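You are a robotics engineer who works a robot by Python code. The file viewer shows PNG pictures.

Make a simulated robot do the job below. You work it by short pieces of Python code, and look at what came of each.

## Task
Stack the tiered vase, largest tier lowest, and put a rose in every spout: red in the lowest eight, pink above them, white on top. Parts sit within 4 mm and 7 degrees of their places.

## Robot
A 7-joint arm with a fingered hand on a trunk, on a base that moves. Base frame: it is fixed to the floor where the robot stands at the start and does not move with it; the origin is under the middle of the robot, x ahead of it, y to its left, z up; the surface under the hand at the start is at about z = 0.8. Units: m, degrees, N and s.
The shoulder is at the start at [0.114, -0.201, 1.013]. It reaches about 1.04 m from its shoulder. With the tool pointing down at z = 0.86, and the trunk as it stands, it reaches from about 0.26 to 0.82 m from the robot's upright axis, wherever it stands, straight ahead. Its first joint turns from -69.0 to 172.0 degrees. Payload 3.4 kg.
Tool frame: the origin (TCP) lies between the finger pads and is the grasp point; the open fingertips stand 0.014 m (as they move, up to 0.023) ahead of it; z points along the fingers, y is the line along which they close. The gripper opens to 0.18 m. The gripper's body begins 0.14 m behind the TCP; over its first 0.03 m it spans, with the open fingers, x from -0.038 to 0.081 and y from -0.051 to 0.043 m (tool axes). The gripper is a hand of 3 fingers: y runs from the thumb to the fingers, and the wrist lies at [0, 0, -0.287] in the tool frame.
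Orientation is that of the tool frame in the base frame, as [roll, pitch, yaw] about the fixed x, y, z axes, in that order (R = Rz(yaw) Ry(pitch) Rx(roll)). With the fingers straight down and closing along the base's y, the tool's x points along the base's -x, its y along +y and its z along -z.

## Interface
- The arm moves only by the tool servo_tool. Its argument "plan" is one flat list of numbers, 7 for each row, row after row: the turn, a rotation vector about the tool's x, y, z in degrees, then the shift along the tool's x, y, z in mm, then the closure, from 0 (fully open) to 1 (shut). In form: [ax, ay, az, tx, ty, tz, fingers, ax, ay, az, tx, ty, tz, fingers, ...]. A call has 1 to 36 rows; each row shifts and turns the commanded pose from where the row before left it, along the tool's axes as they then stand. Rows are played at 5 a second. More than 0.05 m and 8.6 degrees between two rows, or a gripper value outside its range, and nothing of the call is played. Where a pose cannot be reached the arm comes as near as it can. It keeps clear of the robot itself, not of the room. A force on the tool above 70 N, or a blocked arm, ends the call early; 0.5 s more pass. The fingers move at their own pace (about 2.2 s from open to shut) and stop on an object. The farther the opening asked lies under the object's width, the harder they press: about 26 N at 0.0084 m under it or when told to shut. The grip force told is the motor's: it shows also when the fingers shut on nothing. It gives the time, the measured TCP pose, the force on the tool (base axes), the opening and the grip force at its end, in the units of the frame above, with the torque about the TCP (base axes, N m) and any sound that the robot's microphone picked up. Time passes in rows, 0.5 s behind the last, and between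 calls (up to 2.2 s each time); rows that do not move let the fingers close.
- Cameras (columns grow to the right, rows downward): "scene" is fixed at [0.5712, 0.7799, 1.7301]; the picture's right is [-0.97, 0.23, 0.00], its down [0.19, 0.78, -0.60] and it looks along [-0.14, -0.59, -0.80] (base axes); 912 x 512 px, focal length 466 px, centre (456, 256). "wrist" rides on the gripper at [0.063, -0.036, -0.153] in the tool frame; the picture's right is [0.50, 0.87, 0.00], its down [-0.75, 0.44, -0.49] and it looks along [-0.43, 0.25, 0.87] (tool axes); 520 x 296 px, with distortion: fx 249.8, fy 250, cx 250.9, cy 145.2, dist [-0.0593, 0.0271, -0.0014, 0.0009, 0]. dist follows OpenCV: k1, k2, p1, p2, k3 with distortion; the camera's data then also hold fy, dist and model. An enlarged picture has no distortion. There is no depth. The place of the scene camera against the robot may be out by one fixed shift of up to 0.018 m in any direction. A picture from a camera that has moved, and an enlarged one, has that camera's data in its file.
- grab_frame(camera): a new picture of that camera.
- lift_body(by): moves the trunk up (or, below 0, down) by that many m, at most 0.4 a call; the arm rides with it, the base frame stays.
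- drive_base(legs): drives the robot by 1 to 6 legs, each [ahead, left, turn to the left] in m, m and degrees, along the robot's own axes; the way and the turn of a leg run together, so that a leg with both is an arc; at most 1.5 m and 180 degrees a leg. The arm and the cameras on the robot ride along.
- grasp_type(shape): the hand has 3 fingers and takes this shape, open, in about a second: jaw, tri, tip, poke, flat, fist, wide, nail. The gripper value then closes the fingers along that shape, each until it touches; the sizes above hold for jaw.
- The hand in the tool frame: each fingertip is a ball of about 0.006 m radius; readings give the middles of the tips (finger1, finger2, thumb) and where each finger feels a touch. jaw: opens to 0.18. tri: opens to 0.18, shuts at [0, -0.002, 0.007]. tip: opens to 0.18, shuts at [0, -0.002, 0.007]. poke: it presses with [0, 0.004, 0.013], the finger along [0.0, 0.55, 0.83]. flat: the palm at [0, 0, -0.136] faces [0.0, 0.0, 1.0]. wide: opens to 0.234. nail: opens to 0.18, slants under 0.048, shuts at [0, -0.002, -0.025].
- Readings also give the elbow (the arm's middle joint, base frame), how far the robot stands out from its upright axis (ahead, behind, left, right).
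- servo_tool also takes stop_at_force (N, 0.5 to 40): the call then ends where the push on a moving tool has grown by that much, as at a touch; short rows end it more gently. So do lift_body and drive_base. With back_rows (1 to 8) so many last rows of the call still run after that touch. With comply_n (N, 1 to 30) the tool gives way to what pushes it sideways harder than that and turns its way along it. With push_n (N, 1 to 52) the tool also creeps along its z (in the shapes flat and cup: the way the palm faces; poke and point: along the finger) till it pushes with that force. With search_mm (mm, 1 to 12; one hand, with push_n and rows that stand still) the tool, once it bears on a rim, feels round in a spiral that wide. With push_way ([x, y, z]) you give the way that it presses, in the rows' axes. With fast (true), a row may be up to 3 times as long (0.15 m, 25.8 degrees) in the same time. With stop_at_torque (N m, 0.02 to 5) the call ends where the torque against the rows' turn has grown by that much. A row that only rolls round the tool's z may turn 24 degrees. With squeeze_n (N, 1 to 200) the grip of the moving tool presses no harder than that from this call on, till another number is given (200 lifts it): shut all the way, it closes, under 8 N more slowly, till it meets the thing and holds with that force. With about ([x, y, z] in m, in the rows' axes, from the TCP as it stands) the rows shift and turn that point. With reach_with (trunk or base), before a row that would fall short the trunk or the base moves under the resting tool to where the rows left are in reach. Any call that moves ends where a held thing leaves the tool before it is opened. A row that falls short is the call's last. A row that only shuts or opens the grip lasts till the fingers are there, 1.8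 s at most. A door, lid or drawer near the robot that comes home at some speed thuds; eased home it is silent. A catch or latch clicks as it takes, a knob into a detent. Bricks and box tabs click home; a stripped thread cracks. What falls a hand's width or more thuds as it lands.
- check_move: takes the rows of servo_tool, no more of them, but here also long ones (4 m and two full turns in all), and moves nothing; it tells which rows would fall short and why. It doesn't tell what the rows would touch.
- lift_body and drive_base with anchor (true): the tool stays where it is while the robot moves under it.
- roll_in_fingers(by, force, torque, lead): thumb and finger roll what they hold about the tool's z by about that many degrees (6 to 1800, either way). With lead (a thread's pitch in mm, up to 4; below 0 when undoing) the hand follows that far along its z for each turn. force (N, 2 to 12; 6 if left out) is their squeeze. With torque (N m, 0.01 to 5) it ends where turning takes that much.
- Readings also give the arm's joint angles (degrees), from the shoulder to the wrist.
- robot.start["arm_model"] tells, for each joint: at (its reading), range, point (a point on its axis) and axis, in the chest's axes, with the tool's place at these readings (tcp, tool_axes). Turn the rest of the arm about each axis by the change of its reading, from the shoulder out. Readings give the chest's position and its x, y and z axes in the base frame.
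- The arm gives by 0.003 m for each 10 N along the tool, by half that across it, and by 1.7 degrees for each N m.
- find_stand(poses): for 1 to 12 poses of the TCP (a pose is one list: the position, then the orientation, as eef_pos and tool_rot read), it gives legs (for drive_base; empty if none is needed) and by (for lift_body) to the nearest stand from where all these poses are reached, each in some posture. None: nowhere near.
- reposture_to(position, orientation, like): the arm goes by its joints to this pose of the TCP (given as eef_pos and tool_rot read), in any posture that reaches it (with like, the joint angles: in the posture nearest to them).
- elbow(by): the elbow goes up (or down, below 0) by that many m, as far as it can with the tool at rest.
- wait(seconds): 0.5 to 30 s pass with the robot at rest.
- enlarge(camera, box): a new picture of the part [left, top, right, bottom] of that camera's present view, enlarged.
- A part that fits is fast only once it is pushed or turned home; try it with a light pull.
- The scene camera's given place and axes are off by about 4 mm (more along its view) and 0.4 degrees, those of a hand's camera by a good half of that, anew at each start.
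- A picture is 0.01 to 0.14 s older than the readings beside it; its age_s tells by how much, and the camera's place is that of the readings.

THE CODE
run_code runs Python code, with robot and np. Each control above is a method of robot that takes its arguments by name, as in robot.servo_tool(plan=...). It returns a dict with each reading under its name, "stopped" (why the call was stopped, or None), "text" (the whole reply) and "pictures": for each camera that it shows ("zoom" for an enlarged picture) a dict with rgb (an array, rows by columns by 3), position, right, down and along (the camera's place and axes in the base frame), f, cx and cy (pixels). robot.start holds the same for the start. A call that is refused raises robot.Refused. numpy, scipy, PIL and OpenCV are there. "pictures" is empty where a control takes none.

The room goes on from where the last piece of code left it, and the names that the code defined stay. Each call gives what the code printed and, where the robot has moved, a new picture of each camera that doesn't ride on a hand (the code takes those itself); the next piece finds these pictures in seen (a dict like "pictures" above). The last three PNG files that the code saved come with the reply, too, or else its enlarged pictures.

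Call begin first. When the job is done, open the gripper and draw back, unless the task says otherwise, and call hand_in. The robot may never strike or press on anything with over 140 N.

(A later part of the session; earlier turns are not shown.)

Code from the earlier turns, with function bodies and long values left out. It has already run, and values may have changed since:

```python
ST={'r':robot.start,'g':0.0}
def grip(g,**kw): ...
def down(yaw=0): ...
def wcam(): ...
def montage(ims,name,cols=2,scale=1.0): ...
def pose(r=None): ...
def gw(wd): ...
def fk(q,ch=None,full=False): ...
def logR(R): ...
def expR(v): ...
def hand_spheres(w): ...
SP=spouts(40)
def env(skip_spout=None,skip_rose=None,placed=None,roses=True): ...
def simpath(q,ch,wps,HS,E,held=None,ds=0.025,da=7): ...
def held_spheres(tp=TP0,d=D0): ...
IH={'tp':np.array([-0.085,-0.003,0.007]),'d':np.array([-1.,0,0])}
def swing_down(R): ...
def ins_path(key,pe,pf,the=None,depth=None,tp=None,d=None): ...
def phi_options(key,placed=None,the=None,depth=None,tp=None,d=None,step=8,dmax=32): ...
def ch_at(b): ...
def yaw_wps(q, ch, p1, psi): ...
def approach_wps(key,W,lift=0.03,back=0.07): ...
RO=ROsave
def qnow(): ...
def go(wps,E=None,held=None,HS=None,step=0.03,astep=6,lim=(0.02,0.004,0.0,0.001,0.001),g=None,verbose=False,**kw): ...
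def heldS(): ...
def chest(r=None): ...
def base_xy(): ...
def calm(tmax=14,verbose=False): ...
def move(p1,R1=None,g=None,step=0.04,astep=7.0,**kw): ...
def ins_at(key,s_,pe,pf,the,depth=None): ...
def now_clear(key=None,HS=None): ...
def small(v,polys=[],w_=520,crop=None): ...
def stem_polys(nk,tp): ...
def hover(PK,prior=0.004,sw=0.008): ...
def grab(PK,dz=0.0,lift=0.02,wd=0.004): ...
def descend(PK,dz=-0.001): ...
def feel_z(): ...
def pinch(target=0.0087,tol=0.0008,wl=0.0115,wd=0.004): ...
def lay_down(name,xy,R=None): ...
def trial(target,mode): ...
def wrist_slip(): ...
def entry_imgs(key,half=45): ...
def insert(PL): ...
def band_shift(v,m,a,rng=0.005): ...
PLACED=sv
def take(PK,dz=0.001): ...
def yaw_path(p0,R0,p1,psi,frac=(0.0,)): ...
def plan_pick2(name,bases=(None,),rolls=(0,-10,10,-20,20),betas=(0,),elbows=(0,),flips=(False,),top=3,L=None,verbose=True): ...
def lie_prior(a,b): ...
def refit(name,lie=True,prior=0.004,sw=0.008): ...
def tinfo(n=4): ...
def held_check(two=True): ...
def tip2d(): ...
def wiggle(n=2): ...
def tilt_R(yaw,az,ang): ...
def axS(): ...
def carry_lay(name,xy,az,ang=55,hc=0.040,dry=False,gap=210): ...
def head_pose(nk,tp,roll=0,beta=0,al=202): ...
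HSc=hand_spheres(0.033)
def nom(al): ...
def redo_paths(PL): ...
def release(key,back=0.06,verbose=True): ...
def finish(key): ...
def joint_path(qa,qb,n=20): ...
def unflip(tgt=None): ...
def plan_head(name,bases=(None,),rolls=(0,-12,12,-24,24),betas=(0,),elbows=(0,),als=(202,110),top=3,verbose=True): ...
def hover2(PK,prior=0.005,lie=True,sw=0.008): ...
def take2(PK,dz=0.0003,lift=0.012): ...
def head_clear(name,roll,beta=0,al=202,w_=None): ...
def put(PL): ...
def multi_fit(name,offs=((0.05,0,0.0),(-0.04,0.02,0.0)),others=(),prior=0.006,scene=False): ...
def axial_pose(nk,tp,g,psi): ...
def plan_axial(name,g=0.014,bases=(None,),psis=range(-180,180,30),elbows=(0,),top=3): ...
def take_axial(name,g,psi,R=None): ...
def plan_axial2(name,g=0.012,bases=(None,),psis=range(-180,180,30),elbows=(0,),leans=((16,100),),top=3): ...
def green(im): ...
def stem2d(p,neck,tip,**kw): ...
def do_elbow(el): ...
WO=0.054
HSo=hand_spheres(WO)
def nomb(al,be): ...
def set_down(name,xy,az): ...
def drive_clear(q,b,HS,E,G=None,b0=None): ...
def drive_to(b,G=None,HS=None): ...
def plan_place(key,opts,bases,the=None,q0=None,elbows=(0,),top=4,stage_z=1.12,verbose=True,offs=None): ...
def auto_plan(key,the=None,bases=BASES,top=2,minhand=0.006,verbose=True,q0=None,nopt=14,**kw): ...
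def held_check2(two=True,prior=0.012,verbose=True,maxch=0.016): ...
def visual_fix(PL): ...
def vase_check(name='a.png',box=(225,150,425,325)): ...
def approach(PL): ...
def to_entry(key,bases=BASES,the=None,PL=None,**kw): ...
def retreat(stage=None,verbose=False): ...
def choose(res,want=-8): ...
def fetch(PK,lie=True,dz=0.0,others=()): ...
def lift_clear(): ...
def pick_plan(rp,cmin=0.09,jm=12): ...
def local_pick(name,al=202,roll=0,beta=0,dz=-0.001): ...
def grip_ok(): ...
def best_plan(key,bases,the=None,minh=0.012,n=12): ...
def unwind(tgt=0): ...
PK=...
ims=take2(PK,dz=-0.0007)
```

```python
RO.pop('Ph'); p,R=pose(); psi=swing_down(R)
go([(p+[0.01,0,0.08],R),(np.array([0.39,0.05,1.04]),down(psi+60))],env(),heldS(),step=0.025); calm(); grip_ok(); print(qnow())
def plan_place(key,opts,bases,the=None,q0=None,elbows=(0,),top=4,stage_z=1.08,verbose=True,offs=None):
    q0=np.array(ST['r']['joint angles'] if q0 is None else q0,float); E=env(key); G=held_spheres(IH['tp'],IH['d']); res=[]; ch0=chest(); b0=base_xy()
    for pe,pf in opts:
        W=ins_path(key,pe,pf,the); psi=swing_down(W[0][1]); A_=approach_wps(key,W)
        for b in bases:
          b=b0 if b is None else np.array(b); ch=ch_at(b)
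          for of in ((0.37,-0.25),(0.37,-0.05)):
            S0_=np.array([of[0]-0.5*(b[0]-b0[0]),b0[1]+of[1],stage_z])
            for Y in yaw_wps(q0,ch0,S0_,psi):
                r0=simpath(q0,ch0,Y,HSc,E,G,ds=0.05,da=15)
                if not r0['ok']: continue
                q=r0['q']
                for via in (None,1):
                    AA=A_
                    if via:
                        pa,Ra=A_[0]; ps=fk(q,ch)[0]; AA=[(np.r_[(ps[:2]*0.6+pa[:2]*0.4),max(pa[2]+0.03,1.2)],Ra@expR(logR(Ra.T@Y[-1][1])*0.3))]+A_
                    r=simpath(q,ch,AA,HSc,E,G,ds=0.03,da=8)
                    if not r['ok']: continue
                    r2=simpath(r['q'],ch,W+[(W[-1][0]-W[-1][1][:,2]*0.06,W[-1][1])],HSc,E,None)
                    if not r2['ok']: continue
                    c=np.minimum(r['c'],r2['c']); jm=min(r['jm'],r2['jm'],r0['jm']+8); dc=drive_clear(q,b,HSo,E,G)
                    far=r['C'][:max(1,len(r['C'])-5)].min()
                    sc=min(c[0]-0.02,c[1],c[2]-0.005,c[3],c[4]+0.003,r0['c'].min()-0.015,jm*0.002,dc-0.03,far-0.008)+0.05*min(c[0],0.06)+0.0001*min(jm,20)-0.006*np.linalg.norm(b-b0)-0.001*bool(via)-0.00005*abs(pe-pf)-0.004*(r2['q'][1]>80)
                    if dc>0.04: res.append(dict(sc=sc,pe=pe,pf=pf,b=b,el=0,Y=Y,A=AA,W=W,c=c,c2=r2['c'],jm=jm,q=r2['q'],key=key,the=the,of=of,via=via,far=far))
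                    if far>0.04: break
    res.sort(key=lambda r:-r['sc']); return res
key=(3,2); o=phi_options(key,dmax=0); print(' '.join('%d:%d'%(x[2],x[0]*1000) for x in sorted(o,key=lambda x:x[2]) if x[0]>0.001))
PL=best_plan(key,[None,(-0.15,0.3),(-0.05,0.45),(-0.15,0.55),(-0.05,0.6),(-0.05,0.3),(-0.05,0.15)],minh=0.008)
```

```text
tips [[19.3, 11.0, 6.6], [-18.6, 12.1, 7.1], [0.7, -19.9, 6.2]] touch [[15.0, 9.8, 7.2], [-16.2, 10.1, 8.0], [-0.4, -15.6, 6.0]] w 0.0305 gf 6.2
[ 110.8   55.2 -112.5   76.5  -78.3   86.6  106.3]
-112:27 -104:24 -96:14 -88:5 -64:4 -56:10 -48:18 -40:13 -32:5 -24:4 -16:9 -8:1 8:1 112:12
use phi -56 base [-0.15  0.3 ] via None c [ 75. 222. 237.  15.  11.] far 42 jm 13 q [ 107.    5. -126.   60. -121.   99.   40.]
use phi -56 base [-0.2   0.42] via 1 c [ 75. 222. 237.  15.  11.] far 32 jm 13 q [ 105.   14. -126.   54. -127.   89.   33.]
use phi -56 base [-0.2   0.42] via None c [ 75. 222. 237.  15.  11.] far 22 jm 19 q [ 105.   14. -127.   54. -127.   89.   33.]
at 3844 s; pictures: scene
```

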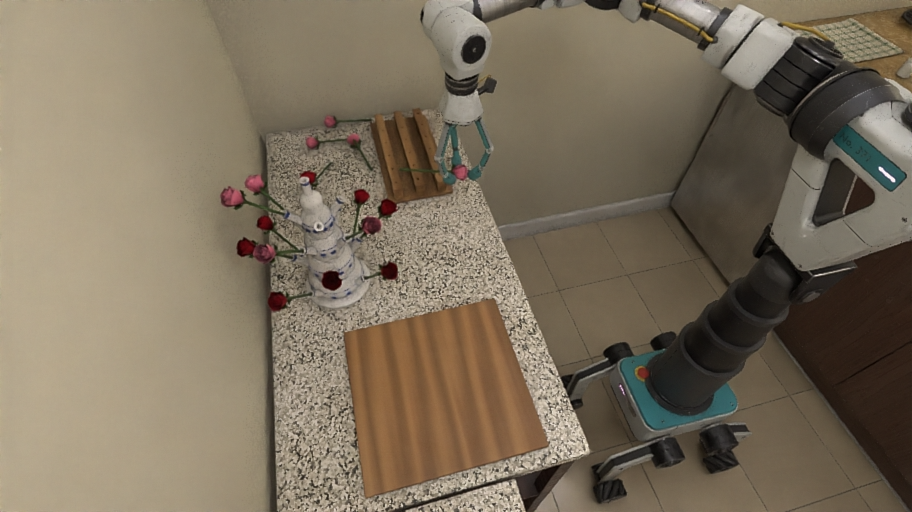

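```python
def show_opts(k,pl,be):
    tp_,d_=nomb(200,be); o=phi_options(k,placed=list(PLACED)+pl,tp=tp_,d=d_,dmax=0); print(k,pl,be,' '.join('%d:%d'%(x[2],x[0]*1000) for x in sorted(o,key=lambda x:x[2]) if x[0]>0.008))
for be in (-8,-14):
    show_opts((3,2),[],be); show_opts((3,2),[(4,1)],be)
for be in (0,-8):
    show_opts((4,3),[(4,1),(3,2)],be); show_opts((4,2),[(4,1),(3,2),(4,3)],be); show_opts((5,0),[(4,1),(3,2),(4,3),(4,2)],be)
PL=best_plan((4,1),[None,(-0.15,0.3),(-0.05,0.45),(-0.15,0.55),(-0.05,0.3)],minh=0.015,n=16)
```

```text
(3, 2) [] -8 -112:44 -104:35 -96:26 -88:17 -80:13 -72:11 -64:13 -56:19 -48:28 -40:24 -32:19 -24:20 -16:25 -8:19 0:17 8:16 104:15 112:23
(3, 2) [(4, 1)] -8 -112:44 -104:35 -96:26 -88:17 -80:13 -72:11 -64:13 -56:19 -48:28 -40:24 -32:19 -24:20 -16:25 -8:19 0:17 8:16 104:15 112:23
(3, 2) [] -14 -112:52 -104:42 -96:34 -88:26 -80:21 -72:19 -64:21 -56:27 -48:34 -40:32 -32:30 -24:30 -16:36 -8:32 0:30 8:25 16:15 104:33 112:32
(3, 2) [(4, 1)] -14 -112:52 -104:42 -96:34 -88:26 -80:21 -72:19 -64:21 -56:27 -48:34 -40:32 -32:30 -24:30 -16:36 -8:32 0:30 8:25 16:15 104:33 112:32
(4, 3) [(4, 1), (3, 2)] 0 -112:31 -104:22 -96:13 -56:9 -48:19 -40:28 -32:37 -24:44 -16:50 -8:55 0:47 8:39 16:33
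(4, 2) [(4, 1), (3, 2), (4, 3)] 0 -112:31 -104:22 -96:13 -56:9 -48:14 -40:19 -32:20 -24:25 -16:10 32:11 40:21 48:14 56:12 64:16 72:18 80:20 88:25 96:31 104:24 112:15
(5, 0) [(4, 1), (3, 2), (4, 3), (4, 2)] 0 -104:37 -96:36 -88:34 -80:28 -72:26 -64:28 -56:34 -48:42 -40:45 -32:45 -24:44 -16:38 -8:36 0:35 8:29 16:26 24:27 32:33 40:40 48:45 56:45 64:46 72:39 80:36 88:37 96:30 104:26
(4, 3) [(4, 1), (3, 2)] -8 -112:41 -104:31 -96:23 -88:15 -80:10 -72:9 -64:12 -56:19 -48:27 -40:35 -32:42 -24:49 -16:54 -8:59 0:55 8:48 16:37
(4, 2) [(4, 1), (3, 2), (4, 3)] -8 -112:41 -104:31 -96:23 -88:15 -80:10 -72:9 -64:12 -56:19 -48:27 -40:35 -32:33 -24:35 -16:41 -8:29 0:22 8:20 16:23 24:30 32:38 40:39 48:35 56:30 64:28 72:28 80:31 88:36 96:42 104:34 112:25
(5, 0) [(4, 1), (3, 2), (4, 3), (4, 2)] -8 -104:49 -96:55 -88:47 -80:42 -72:40 -64:41 -56:45 -48:50 -40:58 -32:60 -24:63 -16:59 -8:57 0:49 8:43 16:40 24:41 32:44 40:49 48:56 56:59 64:62 72:60 80:58 88:51 96:44 104:33
use phi 48 base [-0.05  0.3 ] via None c [173. 169. 274.  29.  37.] far 54 jm 22 q [  83.   61.  -79.   99.  -85.   31. -150.]
use phi 48 base [-0.05  0.3 ] via None c [173. 169. 280.  29.  37.] far 72 jm 21 q [  89.   61.  -86.   99.  -82.   28. -151.]
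use phi 56 base [-0.05  0.3 ] via None c [170. 171. 279.  23.  39.] far 74 jm 26 q [  95.   62.  -92.  107. -113.   24. -118.]
at 3844 s; pictures: none, as the robot has not moved
```

```python
key=(4,1); to_entry(key,PL=PL); visual_fix(PL); ims=PL['ims']+entry_imgs(key); montage(ims,'a.png')
```

```text
base [-0.0481, 0.307, -0.0] None
 tips [[18.0, 10.4, 6.3], [-18.9, 11.1, 6.7], [0.7, -19.9, 6.2]] touch [[14.3, 9.2, 7.6], [-15.6, 10.6, 6.4], [-0.7, -15.7, 5.8]] w 0.0321 gf 6.1
 tips [[18.0, 10.4, 6.3], [-18.7, 11.0, 6.8], [0.7, -19.9, 6.2]] touch [[14.6, 8.7, 7.2], [-16.2, 10.2, 7.0], [-1.0, -15.6, 6.0]] w 0.0318 gf 6.0
 in hand tip [-123.4  -45.2    8.4] d [-0.937 -0.349  0.015] centre [-0.2  0.7  6.5] change [ 0.3 -1.5  2. ] 1 1 0.4
 in hand tip [-124.   -44.1    6.8] d [-0.941 -0.34   0.002] centre [-0.3  0.6  6.5] change [-0.5  1.1 -1.6] 1 1 0.4
 clear [185. 171. 336.  64.] q [  86.4   52.2  -80.2   93.8  -92.3   31.7 -142.6]
 in hand tip [-123.7  -44.6    7.2] d [-0.939 -0.345  0.006] centre [-0.2  0.8  6.4] change [ 0.3 -0.5  0.5] 1 1 0.5
 mouth shift (array([-0.2,  4.9]), 0.42)
at 3919 s; pictures: scene, a.png
```

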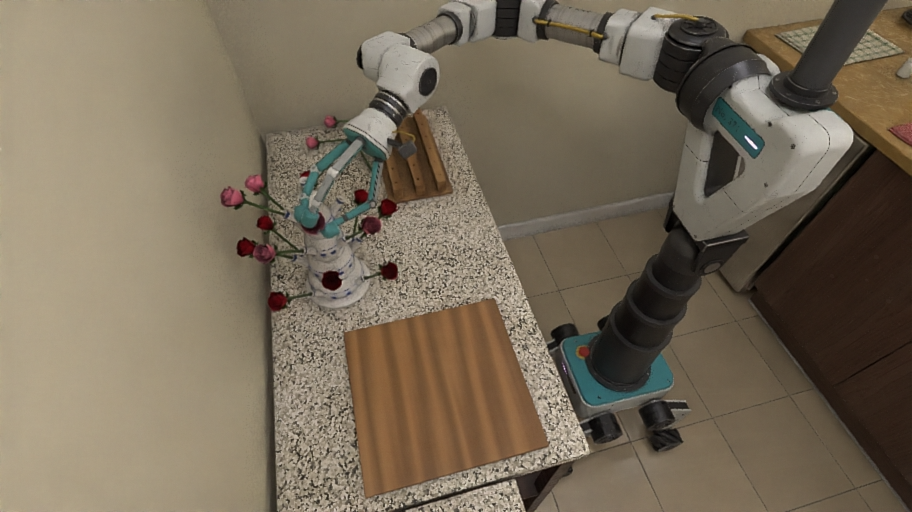

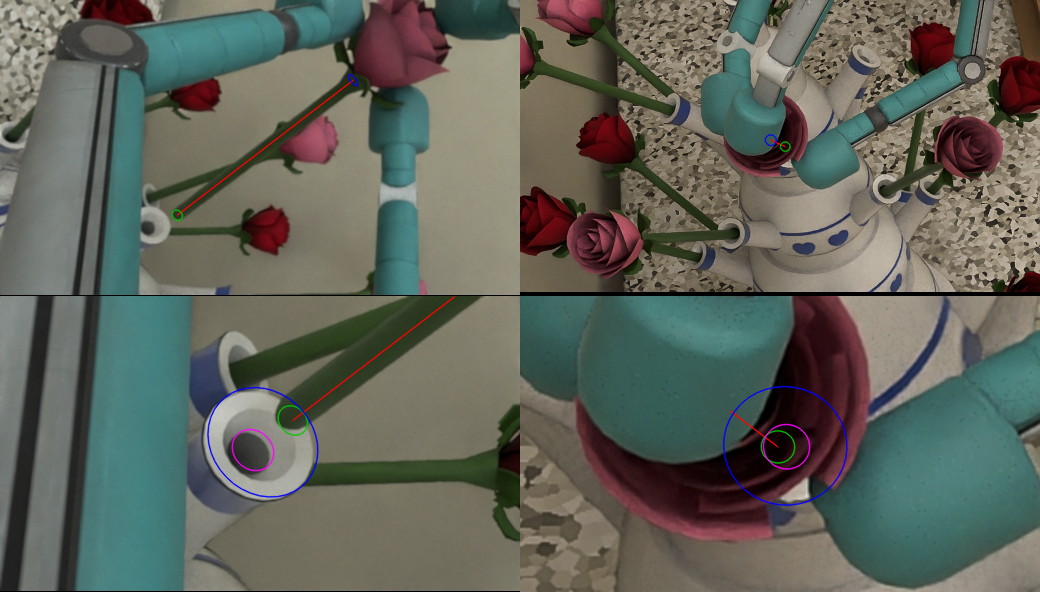

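```python
if put(PL):
    unwind(); PK=choose(plan_head('Pd',bases=(None,(0,0.2),(0,0.3)),rolls=(0,-8,8),betas=(0,4,8),als=(202,),top=0),want=0)
```

```text
bottom at 34.2 axial 3.10 lateral 0.38 clear [173. 169. 304.  28.]
 placed: views 1 off axis 2.6 deg tilt 42.3
 retreat c [ 216.  227.  278.   59. 1000.] jm 20
Pd s2 15 al 202 roll 0 beta 4 base [0.  0.2] c [64. 83.  6. 10.] jm 24 q [  82.   55. -104.   44.  -87.   67.  -47.]
Pd s2 15 al 202 roll 0 beta 0 base [0.  0.2] c [46. 78.  7.  8.] jm 24 q [  80.   54. -102.   38.  -82.   70.  -54.]
Pd s2 14 al 202 roll 0 beta 8 base [0.  0.3] c [83. 89.  4. 12.] jm 20 q [  78.   51. -101.   22.  -84.   65.  -64.]
at 3962 s; pictures: scene, a.png
```

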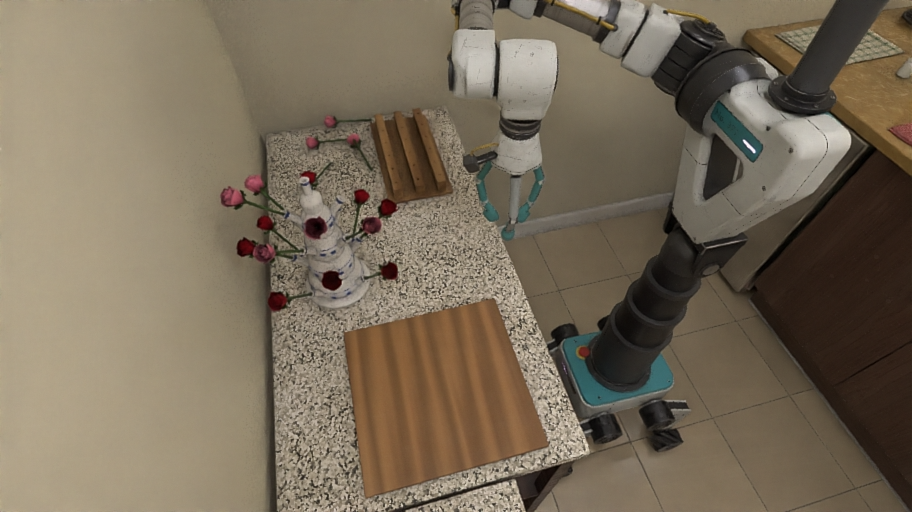

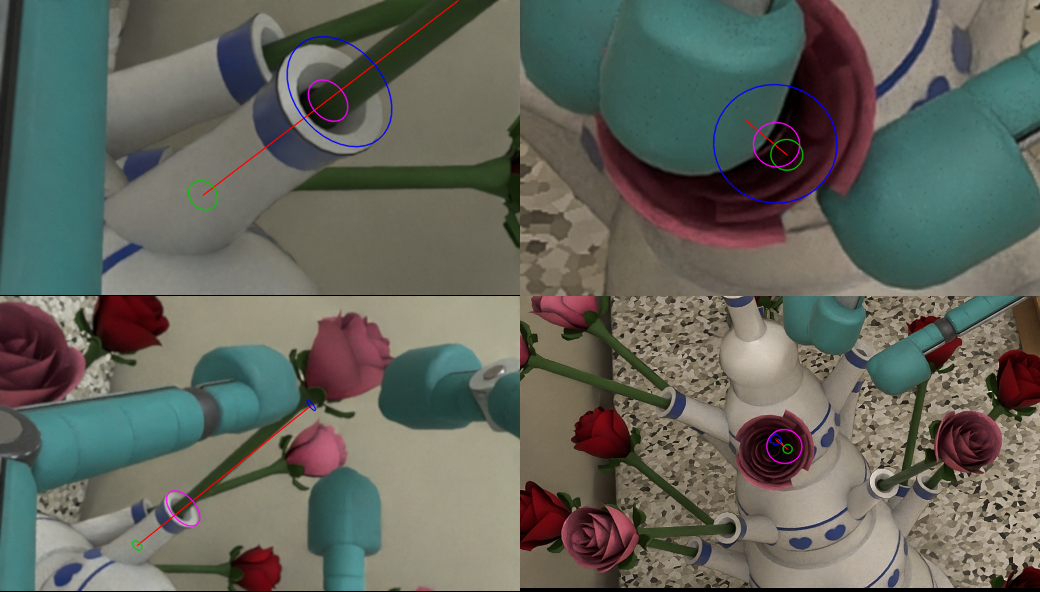

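```python
ims=hover2(PK); ims+=refit('Pe'); refit('Pd'); print(head_clear('Pd',PK['roll'],PK['beta'],PK['al']),qnow(),now_clear(HS=HSo)); montage(ims,'a.png')
```

```text
base [-0.0015, 0.1891, -0.2] None
stem neck [ 0.6055 -0.3634  0.8153] tip [ 0.5761 -0.2591  0.8031] az 105.7 el -6.4 views [(40, 5.2, True), (40, 5.0, True)] cost 4.1 moved [-0.4 -0.  -1.4]
stem neck [ 0.7138 -0.4063  0.8156] tip [ 0.6057 -0.4128  0.8031] az -176.5 el -6.5 views [(35, 5.5, True), (29, 4.6, False)] cost 1.5 moved [ 1.  -6.9 -0.6]
stem neck [ 0.6055 -0.3635  0.8153] tip [ 0.5761 -0.2592  0.8031] az 105.8 el -6.4 views [(40, 5.2, True), (40, 5.0, True)] cost 4.1 moved [ 0.  -0.1 -0. ]
{'wall': 85, 'table': 7, 'vase': 263, 'Pe': 9} [  89.2   59.6 -103.6   55.6  -91.4   73.3  -40.1] [71. 92. 44. 38.]
at 4000 s; pictures: scene, a.png
```

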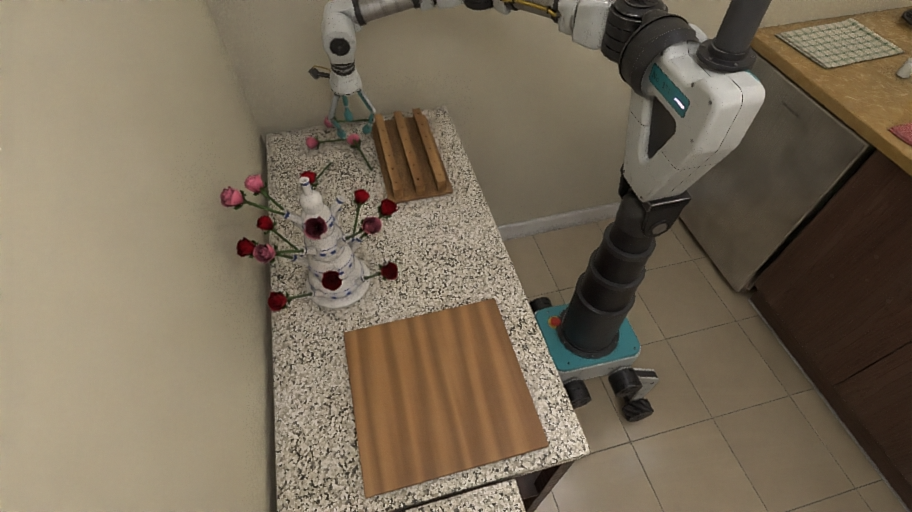

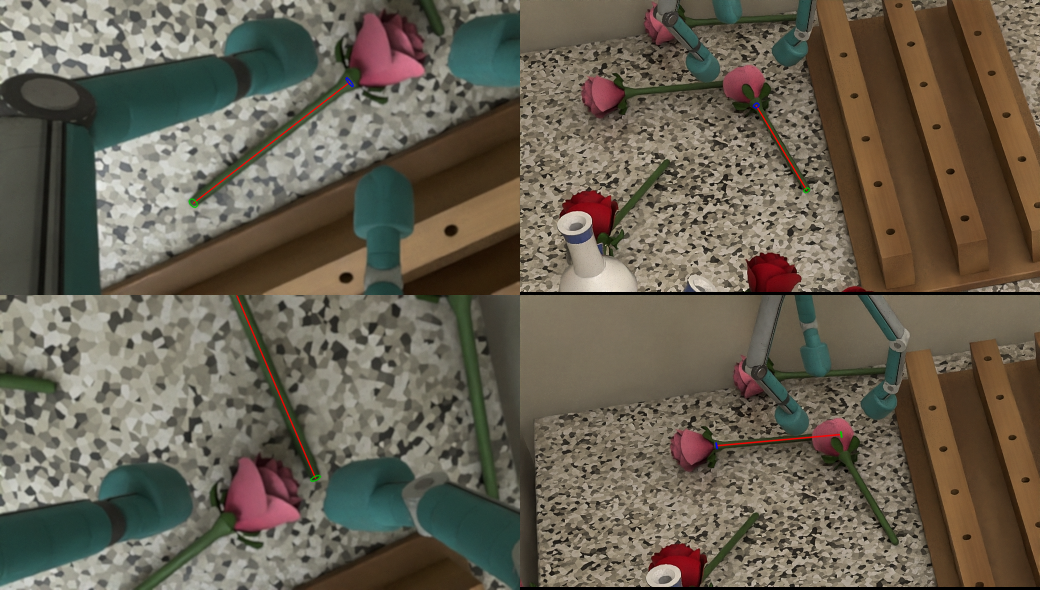

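```python
ims=take2(PK,dz=-0.0003); RO.pop('Pd'); p,R=pose()
go([(p+[0,0.02,0.09],R),(np.array([0.44,-0.08,1.0]),down(swing_down(R)+30))],env(),heldS(),step=0.025,lim=(0.02,0.003,-0.002,-0.003,-0.006)); calm(); grip_ok()
set_down('Pd',np.array([0.42,-0.02]),125); ims+=local_pick('Pd',beta=-10,dz=-0.0012); montage(ims,'a.png')
```

```text
calm after 14.4
 tips [[18.5, 11.0, 7.4], [-19.9, 11.5, 6.3], [-0.1, -19.3, 7.3]] touch [[15.3, 9.2, 7.2], [-17.3, 10.0, 6.2], [-0.8, -15.2, 5.8]] w 0.0304 gf 6.1
 calm after 14.4
 tips [[17.6, 11.9, 7.4], [-20.3, 12.1, 7.0], [-0.1, -19.3, 7.3]] touch [[14.6, 10.1, 6.6], [-16.8, 10.8, 6.0], [-0.8, -14.6, 5.8]] w 0.0301 gf 6.0
 in hand tip [-121.8  -45.6   -4.6] d [-0.927 -0.366 -0.084] centre [0.1 2.5 6.4] change [ 0.5  2.8 -1.6] 2 2 1.6
 tips [[18.4, 11.0, 7.2], [-20.3, 12.1, 7.0], [0.7, -18.6, 6.2]] touch [[15.0, 9.9, 5.8], [-17.1, 9.6, 6.2], [-1.0, -15.1, 6.2]] w 0.0307 gf 5.8
stem neck [ 0.4057 -0.0029  0.8154] tip [0.3435 0.0857 0.8029] az 125.0 el -6.6 views [(40, 5.0, True), (40, 4.7, True)] cost 0.9 moved [-1.5 -1.3 -0.7]
 tips [[20.4, 10.6, 6.9], [-18.9, 10.5, 7.1], [0.4, -20.4, 5.9]] touch [[15.6, 10.1, 8.0], [-14.7, 9.2, 7.8], [-0.6, -16.6, 8.2]] w 0.0329 gf 5.8
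 tips [[20.4, 10.6, 6.9], [-17.7, 10.7, 7.2], [0.4, -20.4, 5.9]] touch [[16.2, 10.2, 6.6], [-14.2, 9.2, 7.7], [-0.2, -17.0, 8.4]] w 0.0336 gf 6.2
 in hand tip [-120.6  -46.6   28.6] d [-0.92  -0.355  0.169] centre [0.3 0.1 6.4] change [-1.   2.3 -0.5] 2 2 0.8
at 4112 s; pictures: scene, a.png
```

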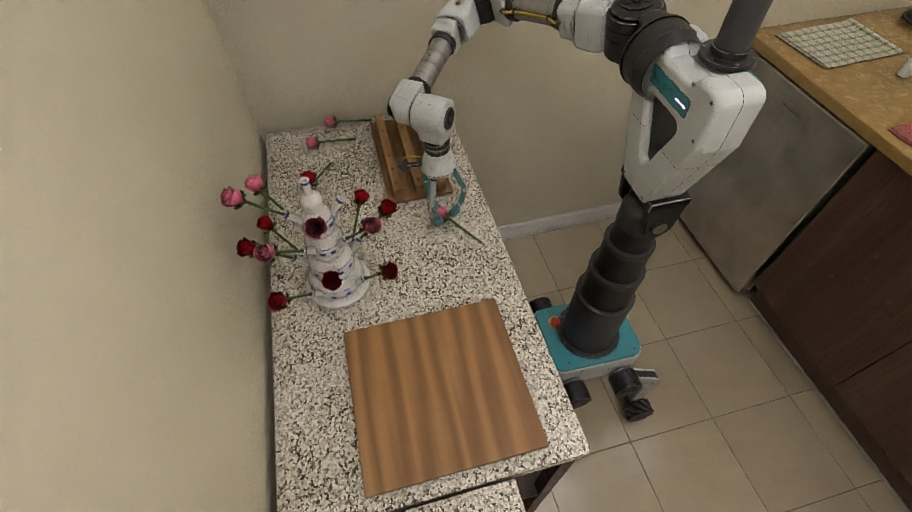

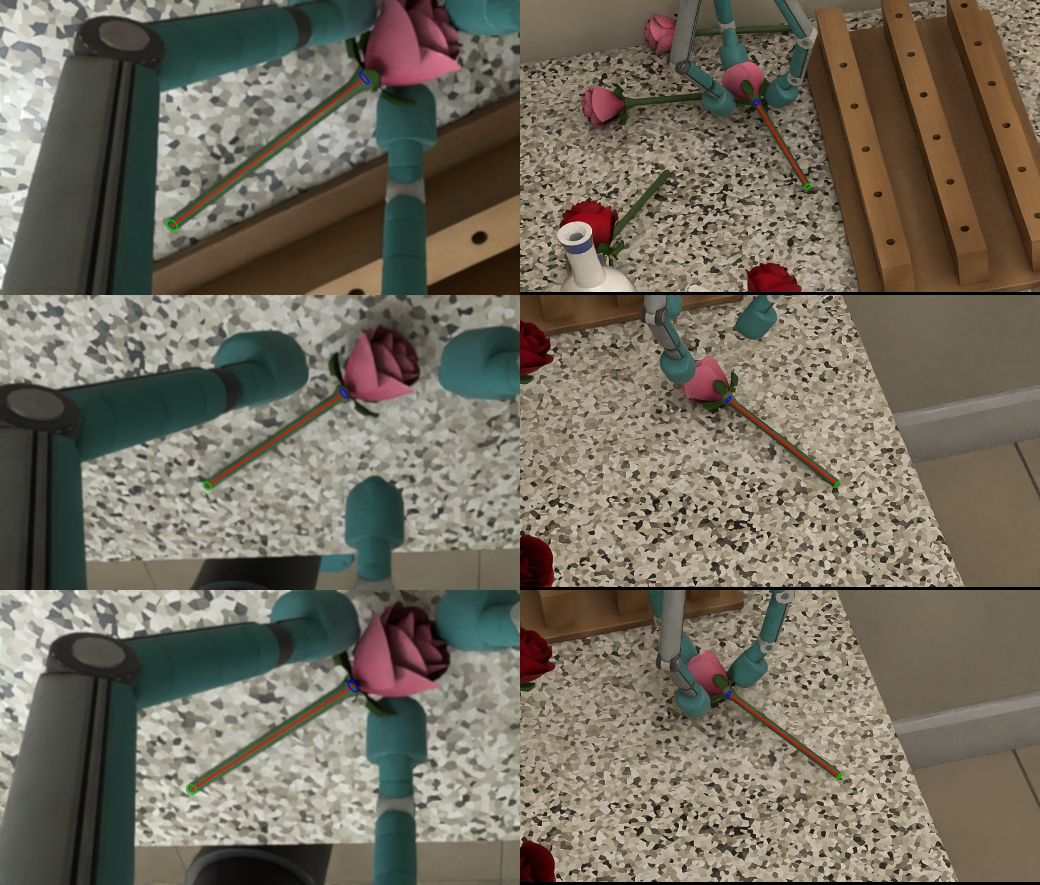

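```python
RO.pop('Pd'); lift_clear(); key=(3,2); PL=best_plan(key,[None,(-0.15,0.3),(-0.05,0.45),(-0.15,0.45),(-0.05,0.3),(-0.15,0.2)],minh=0.014,n=16)
to_entry(key,PL=PL); visual_fix(PL); ims=PL['ims']+entry_imgs(key); montage(ims,'a.png')
```

```text
lift c [130. 354.  72.  84.  61.] jm 21
use phi -64 base [-0.15  0.45] via None c [108. 233. 241.  20.  20.] far 42 jm 12 q [ 101.   42. -104.   89. -148.   94.   28.]
use phi -64 base [-0.15  0.2 ] via None c [109. 233. 241.  20.  20.] far 48 jm 9 q [ 106.    7. -115.   72. -129.  101.   41.]
use phi -80 base [-0.15  0.2 ] via None c [128. 237. 224.  19.  30.] far 42 jm 10 q [ 104.   13. -117.   90. -145.  102.   48.]
 base [-0.1486, 0.4526, 0.3] None
 tips [[19.0, 11.3, 6.3], [-18.8, 10.3, 6.7], [0.4, -20.4, 5.9]] touch [[16.0, 9.4, 8.1], [-14.4, 9.2, 7.7], [-0.0, -16.8, 8.3]] w 0.0329 gf 6.1
 tips [[18.6, 11.2, 7.4], [-18.1, 10.6, 6.4], [-0.1, -21.4, 5.5]] touch [[15.4, 10.2, 7.0], [-15.5, 9.2, 8.1], [-1.2, -17.2, 8.0]] w 0.0327 gf 6.1
 in hand tip [-120.3  -47.2   29.7] d [-0.917 -0.359  0.172] centre [ 0.4 -0.1  7.1] change [ 0.3 -0.7  1.1] 2 2 0.8
 in hand tip [-118.6  -46.8   27. ] d [-0.92  -0.36   0.157] centre [2.3 0.5 6.4] change [ 1.6  0.4 -2.7] 2 2 8.5
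 clear [134. 249. 264.  54.] q [ 100.1   46.8 -103.    86.  -150.5   88.5   23.4]
 in hand tip [-121.3  -45.3   30.1] d [-0.923 -0.344  0.174] centre [ 0.  -0.1  7.3] change [-2.7  1.5  3.1] 2 1 1.4
 mouth shift (array([0.3, 1.2]), 0.61)
at 4172 s; pictures: scene, a.png
```

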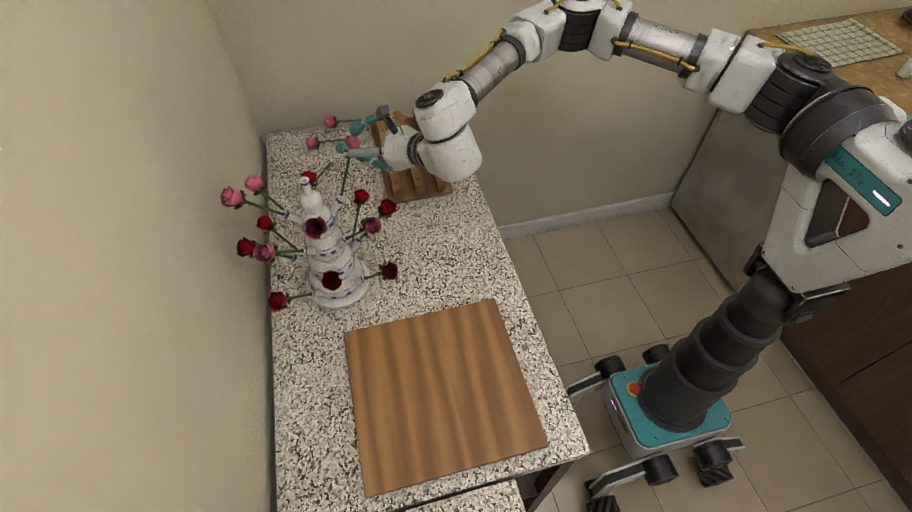

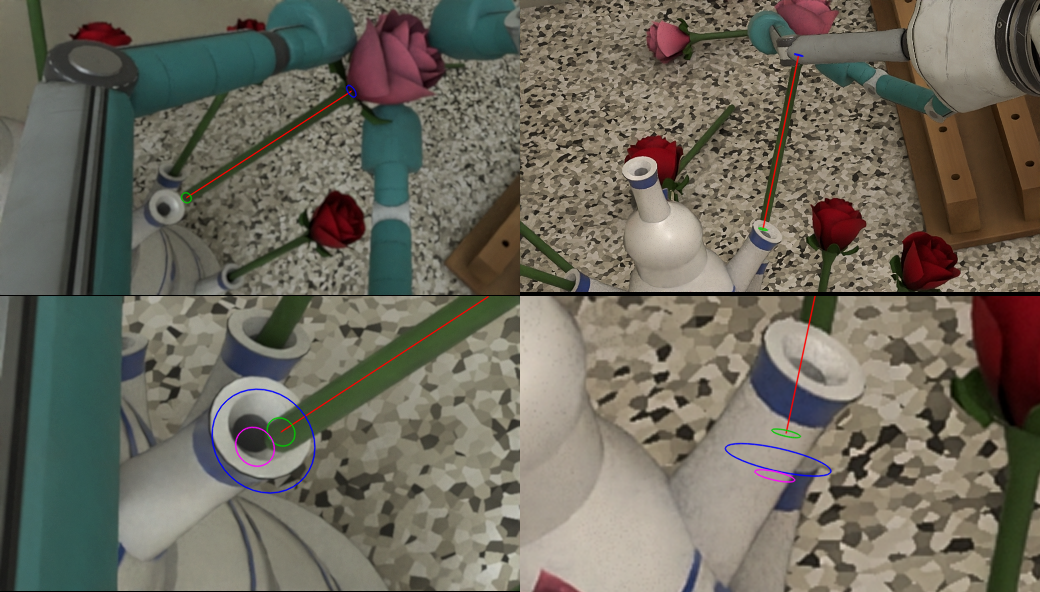

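```python
def nudge(PL,du,dv):
    key=PL['key']; m,a=SP[key]; z=wcam(); dm=(np.array(z['right'])*du+np.array(z['down'])*dv)/1000; dm-=a*(dm@a); SP[key]=(m+dm,a)
    p1,R1=ins_at(key,0.005,PL['pe'],PL['pf'],PL['the']); move(p1,R1,step=0.002,astep=1); calm()
nudge(PL,-1.3,-2.2); ims=entry_imgs(key); montage(ims,'a.png')
```

```text
at 4175 s; pictures: scene, a.png
```

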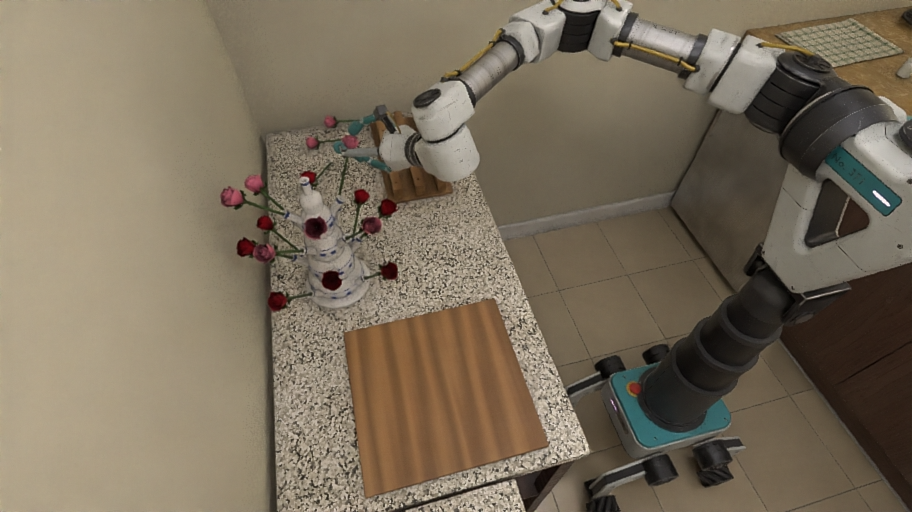

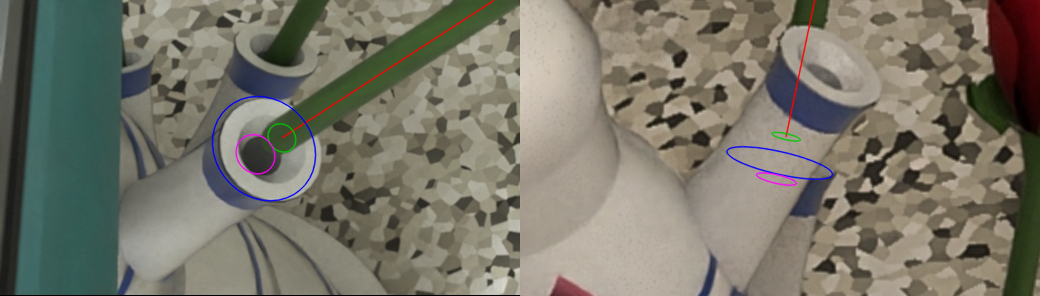

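```python
if put(PL):
    unwind(); PK=choose(plan_head('Pe',bases=((0,0.1),(0,0.17)),rolls=(-10,-14,-18),betas=(0,4,8),als=(202,196),top=0),want=0)
```

```text
bottom at 32.1 axial 2.26 lateral 0.33 clear [107. 232. 241.  19.]
 placed: views 2 off axis 5.4 deg tilt 44.5
 retreat c [ 175.  278.  272.   50. 1000.] jm 15
Pe s2 8 al 196 roll -10 beta 8 base [0.   0.17] c [47. 76.  3. 40.] jm 15 q [  75.   40.  -91.   17.  -86.   58. -132.]
Pe s2 8 al 202 roll -10 beta 8 base [0.   0.17] c [47. 72.  2. 39.] jm 15 q [  75.   40.  -91.   17.  -86.   58. -138.]
Pe s2 8 al 196 roll -14 beta 4 base [0.   0.17] c [70. 82.  2. 43.] jm 4 q [  76.   32.  -92.    6.  -89.   60. -133.]
at 4207 s; pictures: scene, a.png
```

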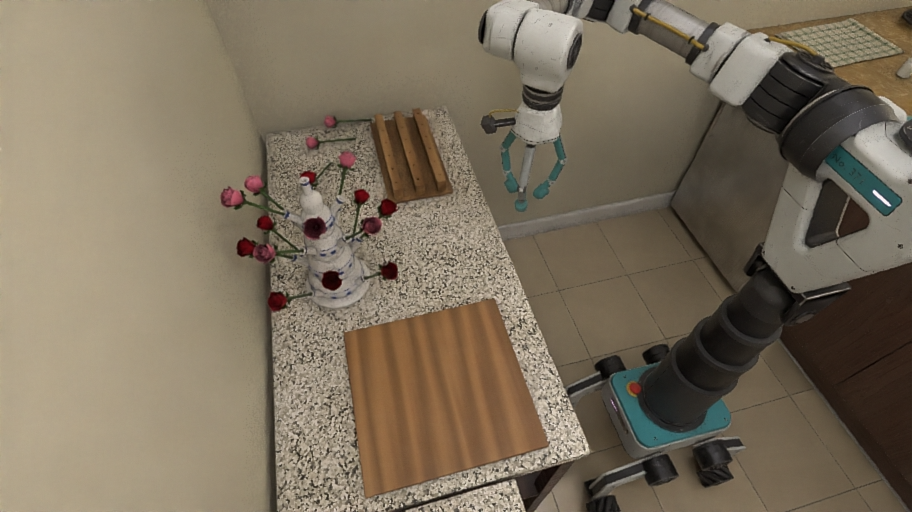

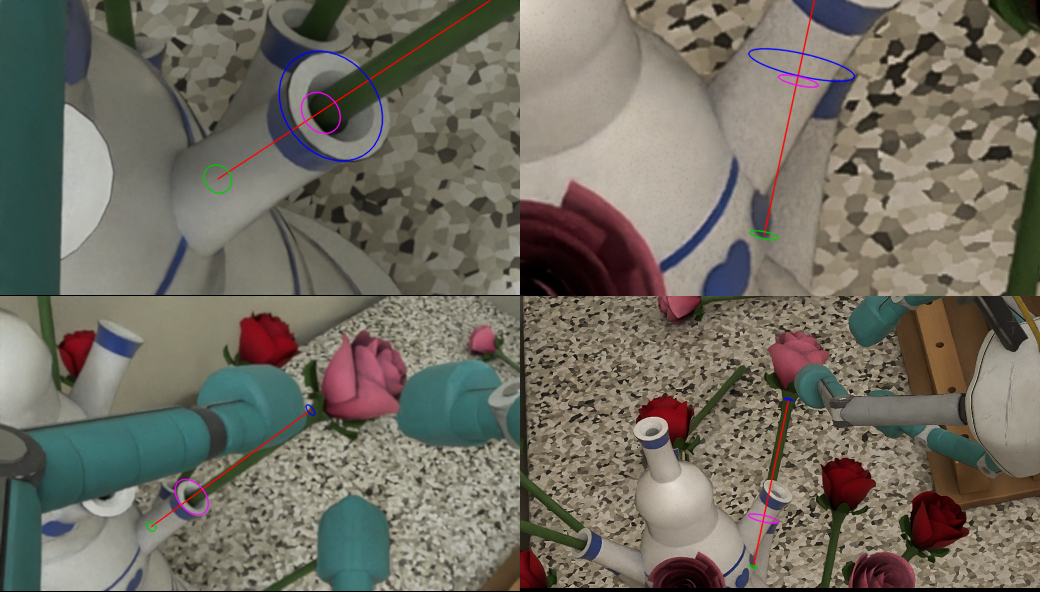

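```python
grip(gw(WO),squeeze_n=6); drive_to((0,0.1)); print(pose()[0],qnow())
def plan_far(name,rolls,betas,als,mids=([0.60,-0.24,1.0],[0.62,-0.28,0.97],[0.56,-0.22,1.0]),HS=None):
    nk,tp=RO[name]; E=env(skip_rose=name); q0=qnow(); ch=chest(); out=[]; p0,R0=pose(); HS=HSo if HS is None else HS
    for roll in rolls:
      for be in betas:
        for al in als:
          pg,Rg=head_pose(nk,tp,roll,be,al); h=-Rg[:,2]; psi=swing_down(Rg)
          for Y in yaw_path(p0,R0,p0,psi):
            r0=simpath(q0,ch,Y,HS,E,ds=0.05,da=15)
            if not r0['ok']: continue
            for mid in mids:
              Rm=down(psi); W=[(np.array(mid),Rm@expR(logR(Rm.T@Rg)*0.6)),(pg+h*0.10,Rg),(pg+h*0.055,Rg),(pg,Rg)]
              r=simpath(r0['q'],ch,W,HS,E)
              if r['ok']:
                  c=r['c']; sc=min(c[0]-0.04,c[1]-0.004,c[2]+0.003,c[3],r['jm']*0.001)+0.05*min(c[0],0.08)+0.05*min(r['C'][:8,3].min(),0.08)-0.0001*abs(be)
                  out.append(dict(sc=sc,name=name,roll=roll,beta=be,al=al,mid=mid,c=c,jm=r['jm'],q=r['q'],A=Y+W[:3],b=base_xy(),el=0))
    out.sort(key=lambda o:-o['sc'])
    for r in out[:5]: print('sc %.0f'%(r['sc']*1000),'al',r['al'],'roll',r['roll'],'beta',r['beta'],r['mid'],'c',(r['c'][:4]*1000).round(0),'jm %.0f'%r['jm'],'q',r['q'].round(0))
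    return out
rf=plan_far('Pe',(-10,-13,-16),(0,3,6),(202,196))
```

```text
base [-0.0064, 0.1022, 0.1] None
[ 0.4442 -0.1508  1.1025] [106.5  60.8 -91.9 106.7 -79.7  99.  -12.2]
sc 10 al 202 roll -16 beta 0 [0.6, -0.24, 1.0] c [44. 82.  1. 42.] jm 9 q [  78.   28.  -94.   11.  -97.   66. -127.]
sc 10 al 196 roll -16 beta 0 [0.6, -0.24, 1.0] c [44. 86.  1. 43.] jm 9 q [  78.   28.  -94.   11.  -97.   66. -121.]
sc 10 al 202 roll -16 beta 0 [0.56, -0.22, 1.0] c [43. 82.  1. 42.] jm 9 q [  78.   28.  -94.   11.  -97.   66. -127.]
sc 10 al 196 roll -16 beta 0 [0.56, -0.22, 1.0] c [43. 86.  1. 43.] jm 9 q [  78.   28.  -94.   11.  -97.   66. -121.]
sc 9 al 202 roll -16 beta 3 [0.6, -0.24, 1.0] c [43. 81.  0. 41.] jm 16 q [  78.   34.  -94.   24.  -98.   63. -120.]
at 4222 s; pictures: scene
```

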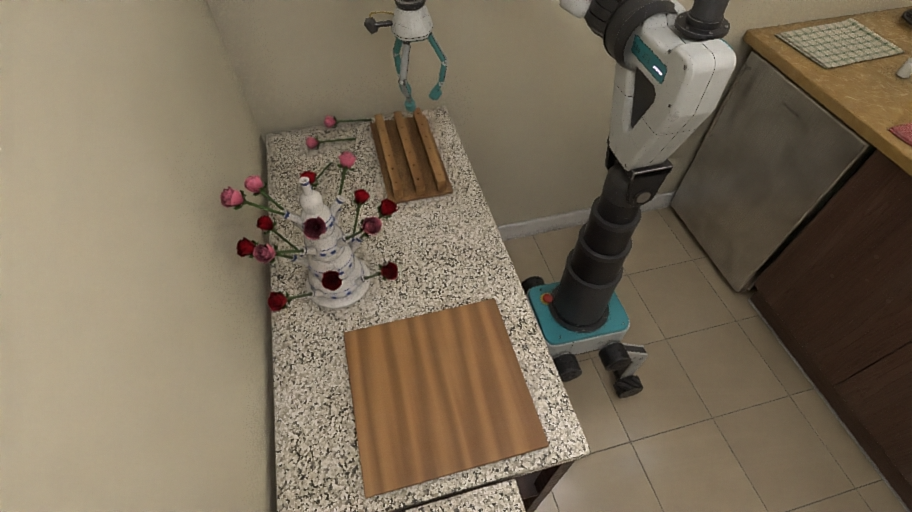

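```python
WO=0.048; HSo=hand_spheres(WO); rf=plan_far('Pe',(-13,-15),(3,),(202,)); PK=rf[0]; fetch(PK,dz=0.0); print(now_clear(),qnow())
```

```text
sc 9 al 202 roll -15 beta 3 [0.6, -0.24, 1.0] c [43. 81.  2. 44.] jm 16 q [  78.   34.  -94.   23.  -97.   63. -122.]
sc 9 al 202 roll -13 beta 3 [0.6, -0.24, 1.0] c [43. 78.  3. 45.] jm 16 q [  78.   34.  -93.   21.  -95.   63. -125.]
sc 9 al 202 roll -15 beta 3 [0.56, -0.22, 1.0] c [43. 81.  2. 44.] jm 17 q [  78.   34.  -94.   23.  -97.   63. -122.]
sc 8 al 202 roll -13 beta 3 [0.56, -0.22, 1.0] c [42. 78.  3. 45.] jm 17 q [  78.   34.  -93.   21.  -95.   63. -125.]
sc 7 al 202 roll -15 beta 3 [0.62, -0.28, 0.97] c [42. 81.  2. 44.] jm 16 q [  78.   34.  -94.   23.  -97.   63. -122.]
stem neck [ 0.7129 -0.405   0.816 ] tip [ 0.6048 -0.4119  0.8033] az -176.4 el -6.7 views [(40, 5.4, True), (40, 4.9, True)] cost 2.6 moved [-0.9  1.   0.1]
stem neck [ 0.7127 -0.405   0.8161] tip [ 0.6047 -0.4119  0.8033] az -176.4 el -6.7 views [(40, 5.4, True), (40, 4.8, True)] cost 2.6 moved [-0.2 -0.  -0. ]
{'wall': 82, 'table': 2, 'vase': 204} [84. 95. 53. 34.]
 tips [[18.9, 9.0, 7.4], [-18.7, 10.4, 7.3], [-0.6, -22.5, 7.5]] touch [[14.2, 9.0, 6.8], [-14.1, 8.0, 7.8], [-0.9, -18.2, 7.4]] w 0.0318 gf 6.2
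 tips [[18.4, 11.0, 7.1], [-17.6, 10.6, 7.0], [0.1, -22.4, 6.3]] touch [[15.2, 9.2, 6.8], [-14.2, 8.8, 8.2], [-0.6, -17.6, 5.8]] w 0.0322 gf 6.2
 in hand tip [-121.7  -50.     1.6] d [-0.926 -0.373 -0.049] centre [ 0.1 -0.9  8. ] change [ 0.6 -0.5  2.1] 2 2 2.2
[71. 85. 16. -4.] [  78.9   37.4  -93.1   30.  -100.2   64.  -117.8]
at 4268 s; pictures: scene, a.png
```

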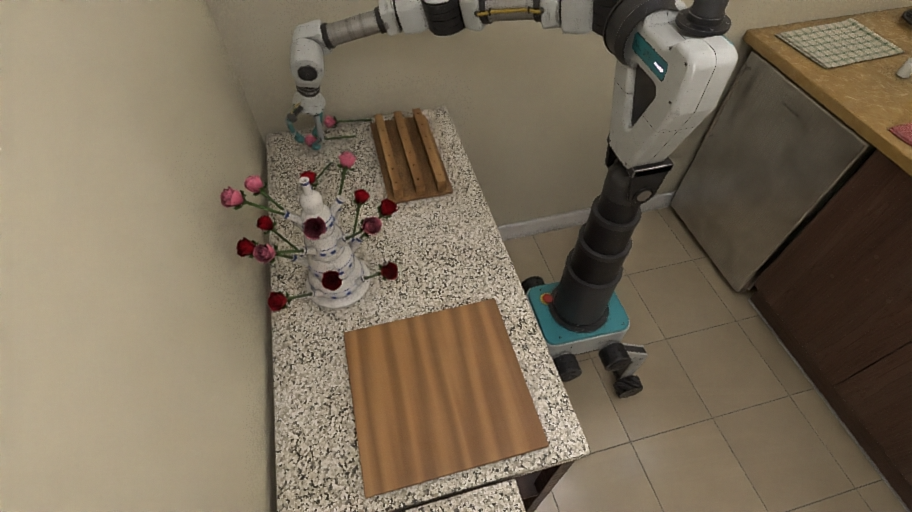

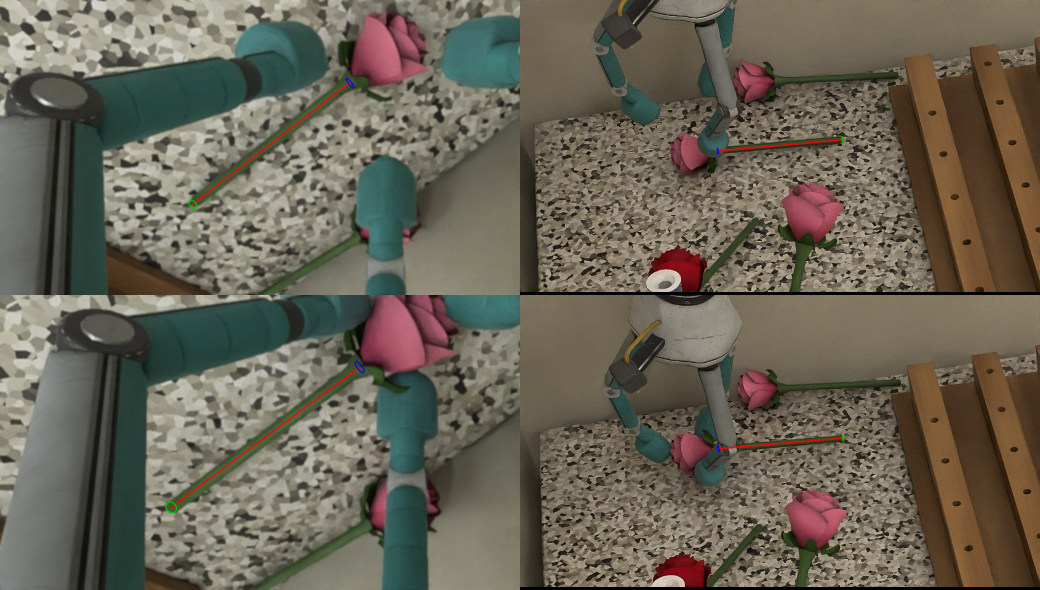

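```python
RO.pop('Pe'); WO=0.054; HSo=hand_spheres(WO); p,R=pose()
go([(p-R[:,2]*0.05+[0,0,0.03],R),PK['A'][-3],(np.array([0.46,-0.14,1.06]),down(180))],env(),heldS(),step=0.025,lim=(0.02,0.003,-0.002,-0.003,-0.006)); calm(); grip_ok(); held_check2()
key=(4,3); PL=best_plan(key,[None,(0,0.2),(-0.05,0.3),(-0.05,0.45),(-0.15,0.3),(-0.15,0.45)],minh=0.014,n=14)
to_entry(key,PL=PL); visual_fix(PL); ims=PL['ims']+entry_imgs(key); montage(ims,'a.png')
```

```text
tips [[18.4, 11.0, 7.1], [-17.7, 10.2, 6.8], [0.1, -22.0, 6.9]] touch [[14.8, 9.0, 6.9], [-13.8, 8.8, 6.9], [-1.6, -18.0, 7.2]] w 0.0318 gf 5.9
 in hand tip [-122.   -49.     0.5] d [-0.929 -0.366 -0.049] centre [ 0.2 -0.8  6.9] change [-0.2  0.9 -1. ] 2 2 0.7
use phi -40 base [-0.15  0.3 ] via None c [145. 141. 269.  30.  34.] far 55 jm 15 q [ 106.   30. -104.   77. -139.   81.    4.]
use phi -40 base [-0.15  0.45] via None c [145. 141. 267.  30.  34.] far 41 jm 16 q [ 104.   45. -100.   77. -142.   71.   -6.]
use phi -32 base [-0.15  0.3 ] via None c [144. 139. 268.  39.  33.] far 50 jm 13 q [ 107.   22. -105.   64. -132.   84.    0.]
 base [-0.1509, 0.292, -0.2] None
 tips [[19.3, 11.3, 7.0], [-17.9, 10.7, 7.1], [0.4, -21.7, 7.7]] touch [[15.0, 9.4, 7.0], [-13.6, 8.6, 7.3], [-1.1, -17.2, 7.0]] w 0.031 gf 6.0
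 tips [[19.3, 11.3, 7.0], [-19.0, 11.6, 7.9], [-0.2, -21.0, 7.5]] touch [[15.3, 8.4, 6.9], [-14.2, 8.6, 7.3], [-0.8, -17.2, 6.7]] w 0.0317 gf 6.0
 in hand tip [-121.1  -49.1    1.8] d [-0.929 -0.368 -0.044] centre [ 1.1 -0.8  7.5] change [ 0.9 -0.1  1.2] 2 2 1.1
 in hand tip [-122.   -48.5    1.3] d [-0.931 -0.362 -0.044] centre [ 0.4 -0.8  7. ] change [-1.   0.7 -0.5] 1 1 0.6
 clear [177. 142. 338.  55.] q [ 106.1   30.5 -105.3   67.4 -137.5   72.2   -1. ]
 in hand tip [-121.4  -50.1    1.7] d [-0.927 -0.374 -0.041] centre [ 0.4 -0.9  7. ] change [ 0.6 -1.6  0.4] 2 1 0.6
 mouth shift (array([1.7, 0.2]), 0.65)
at 4330 s; pictures: scene, a.png
```

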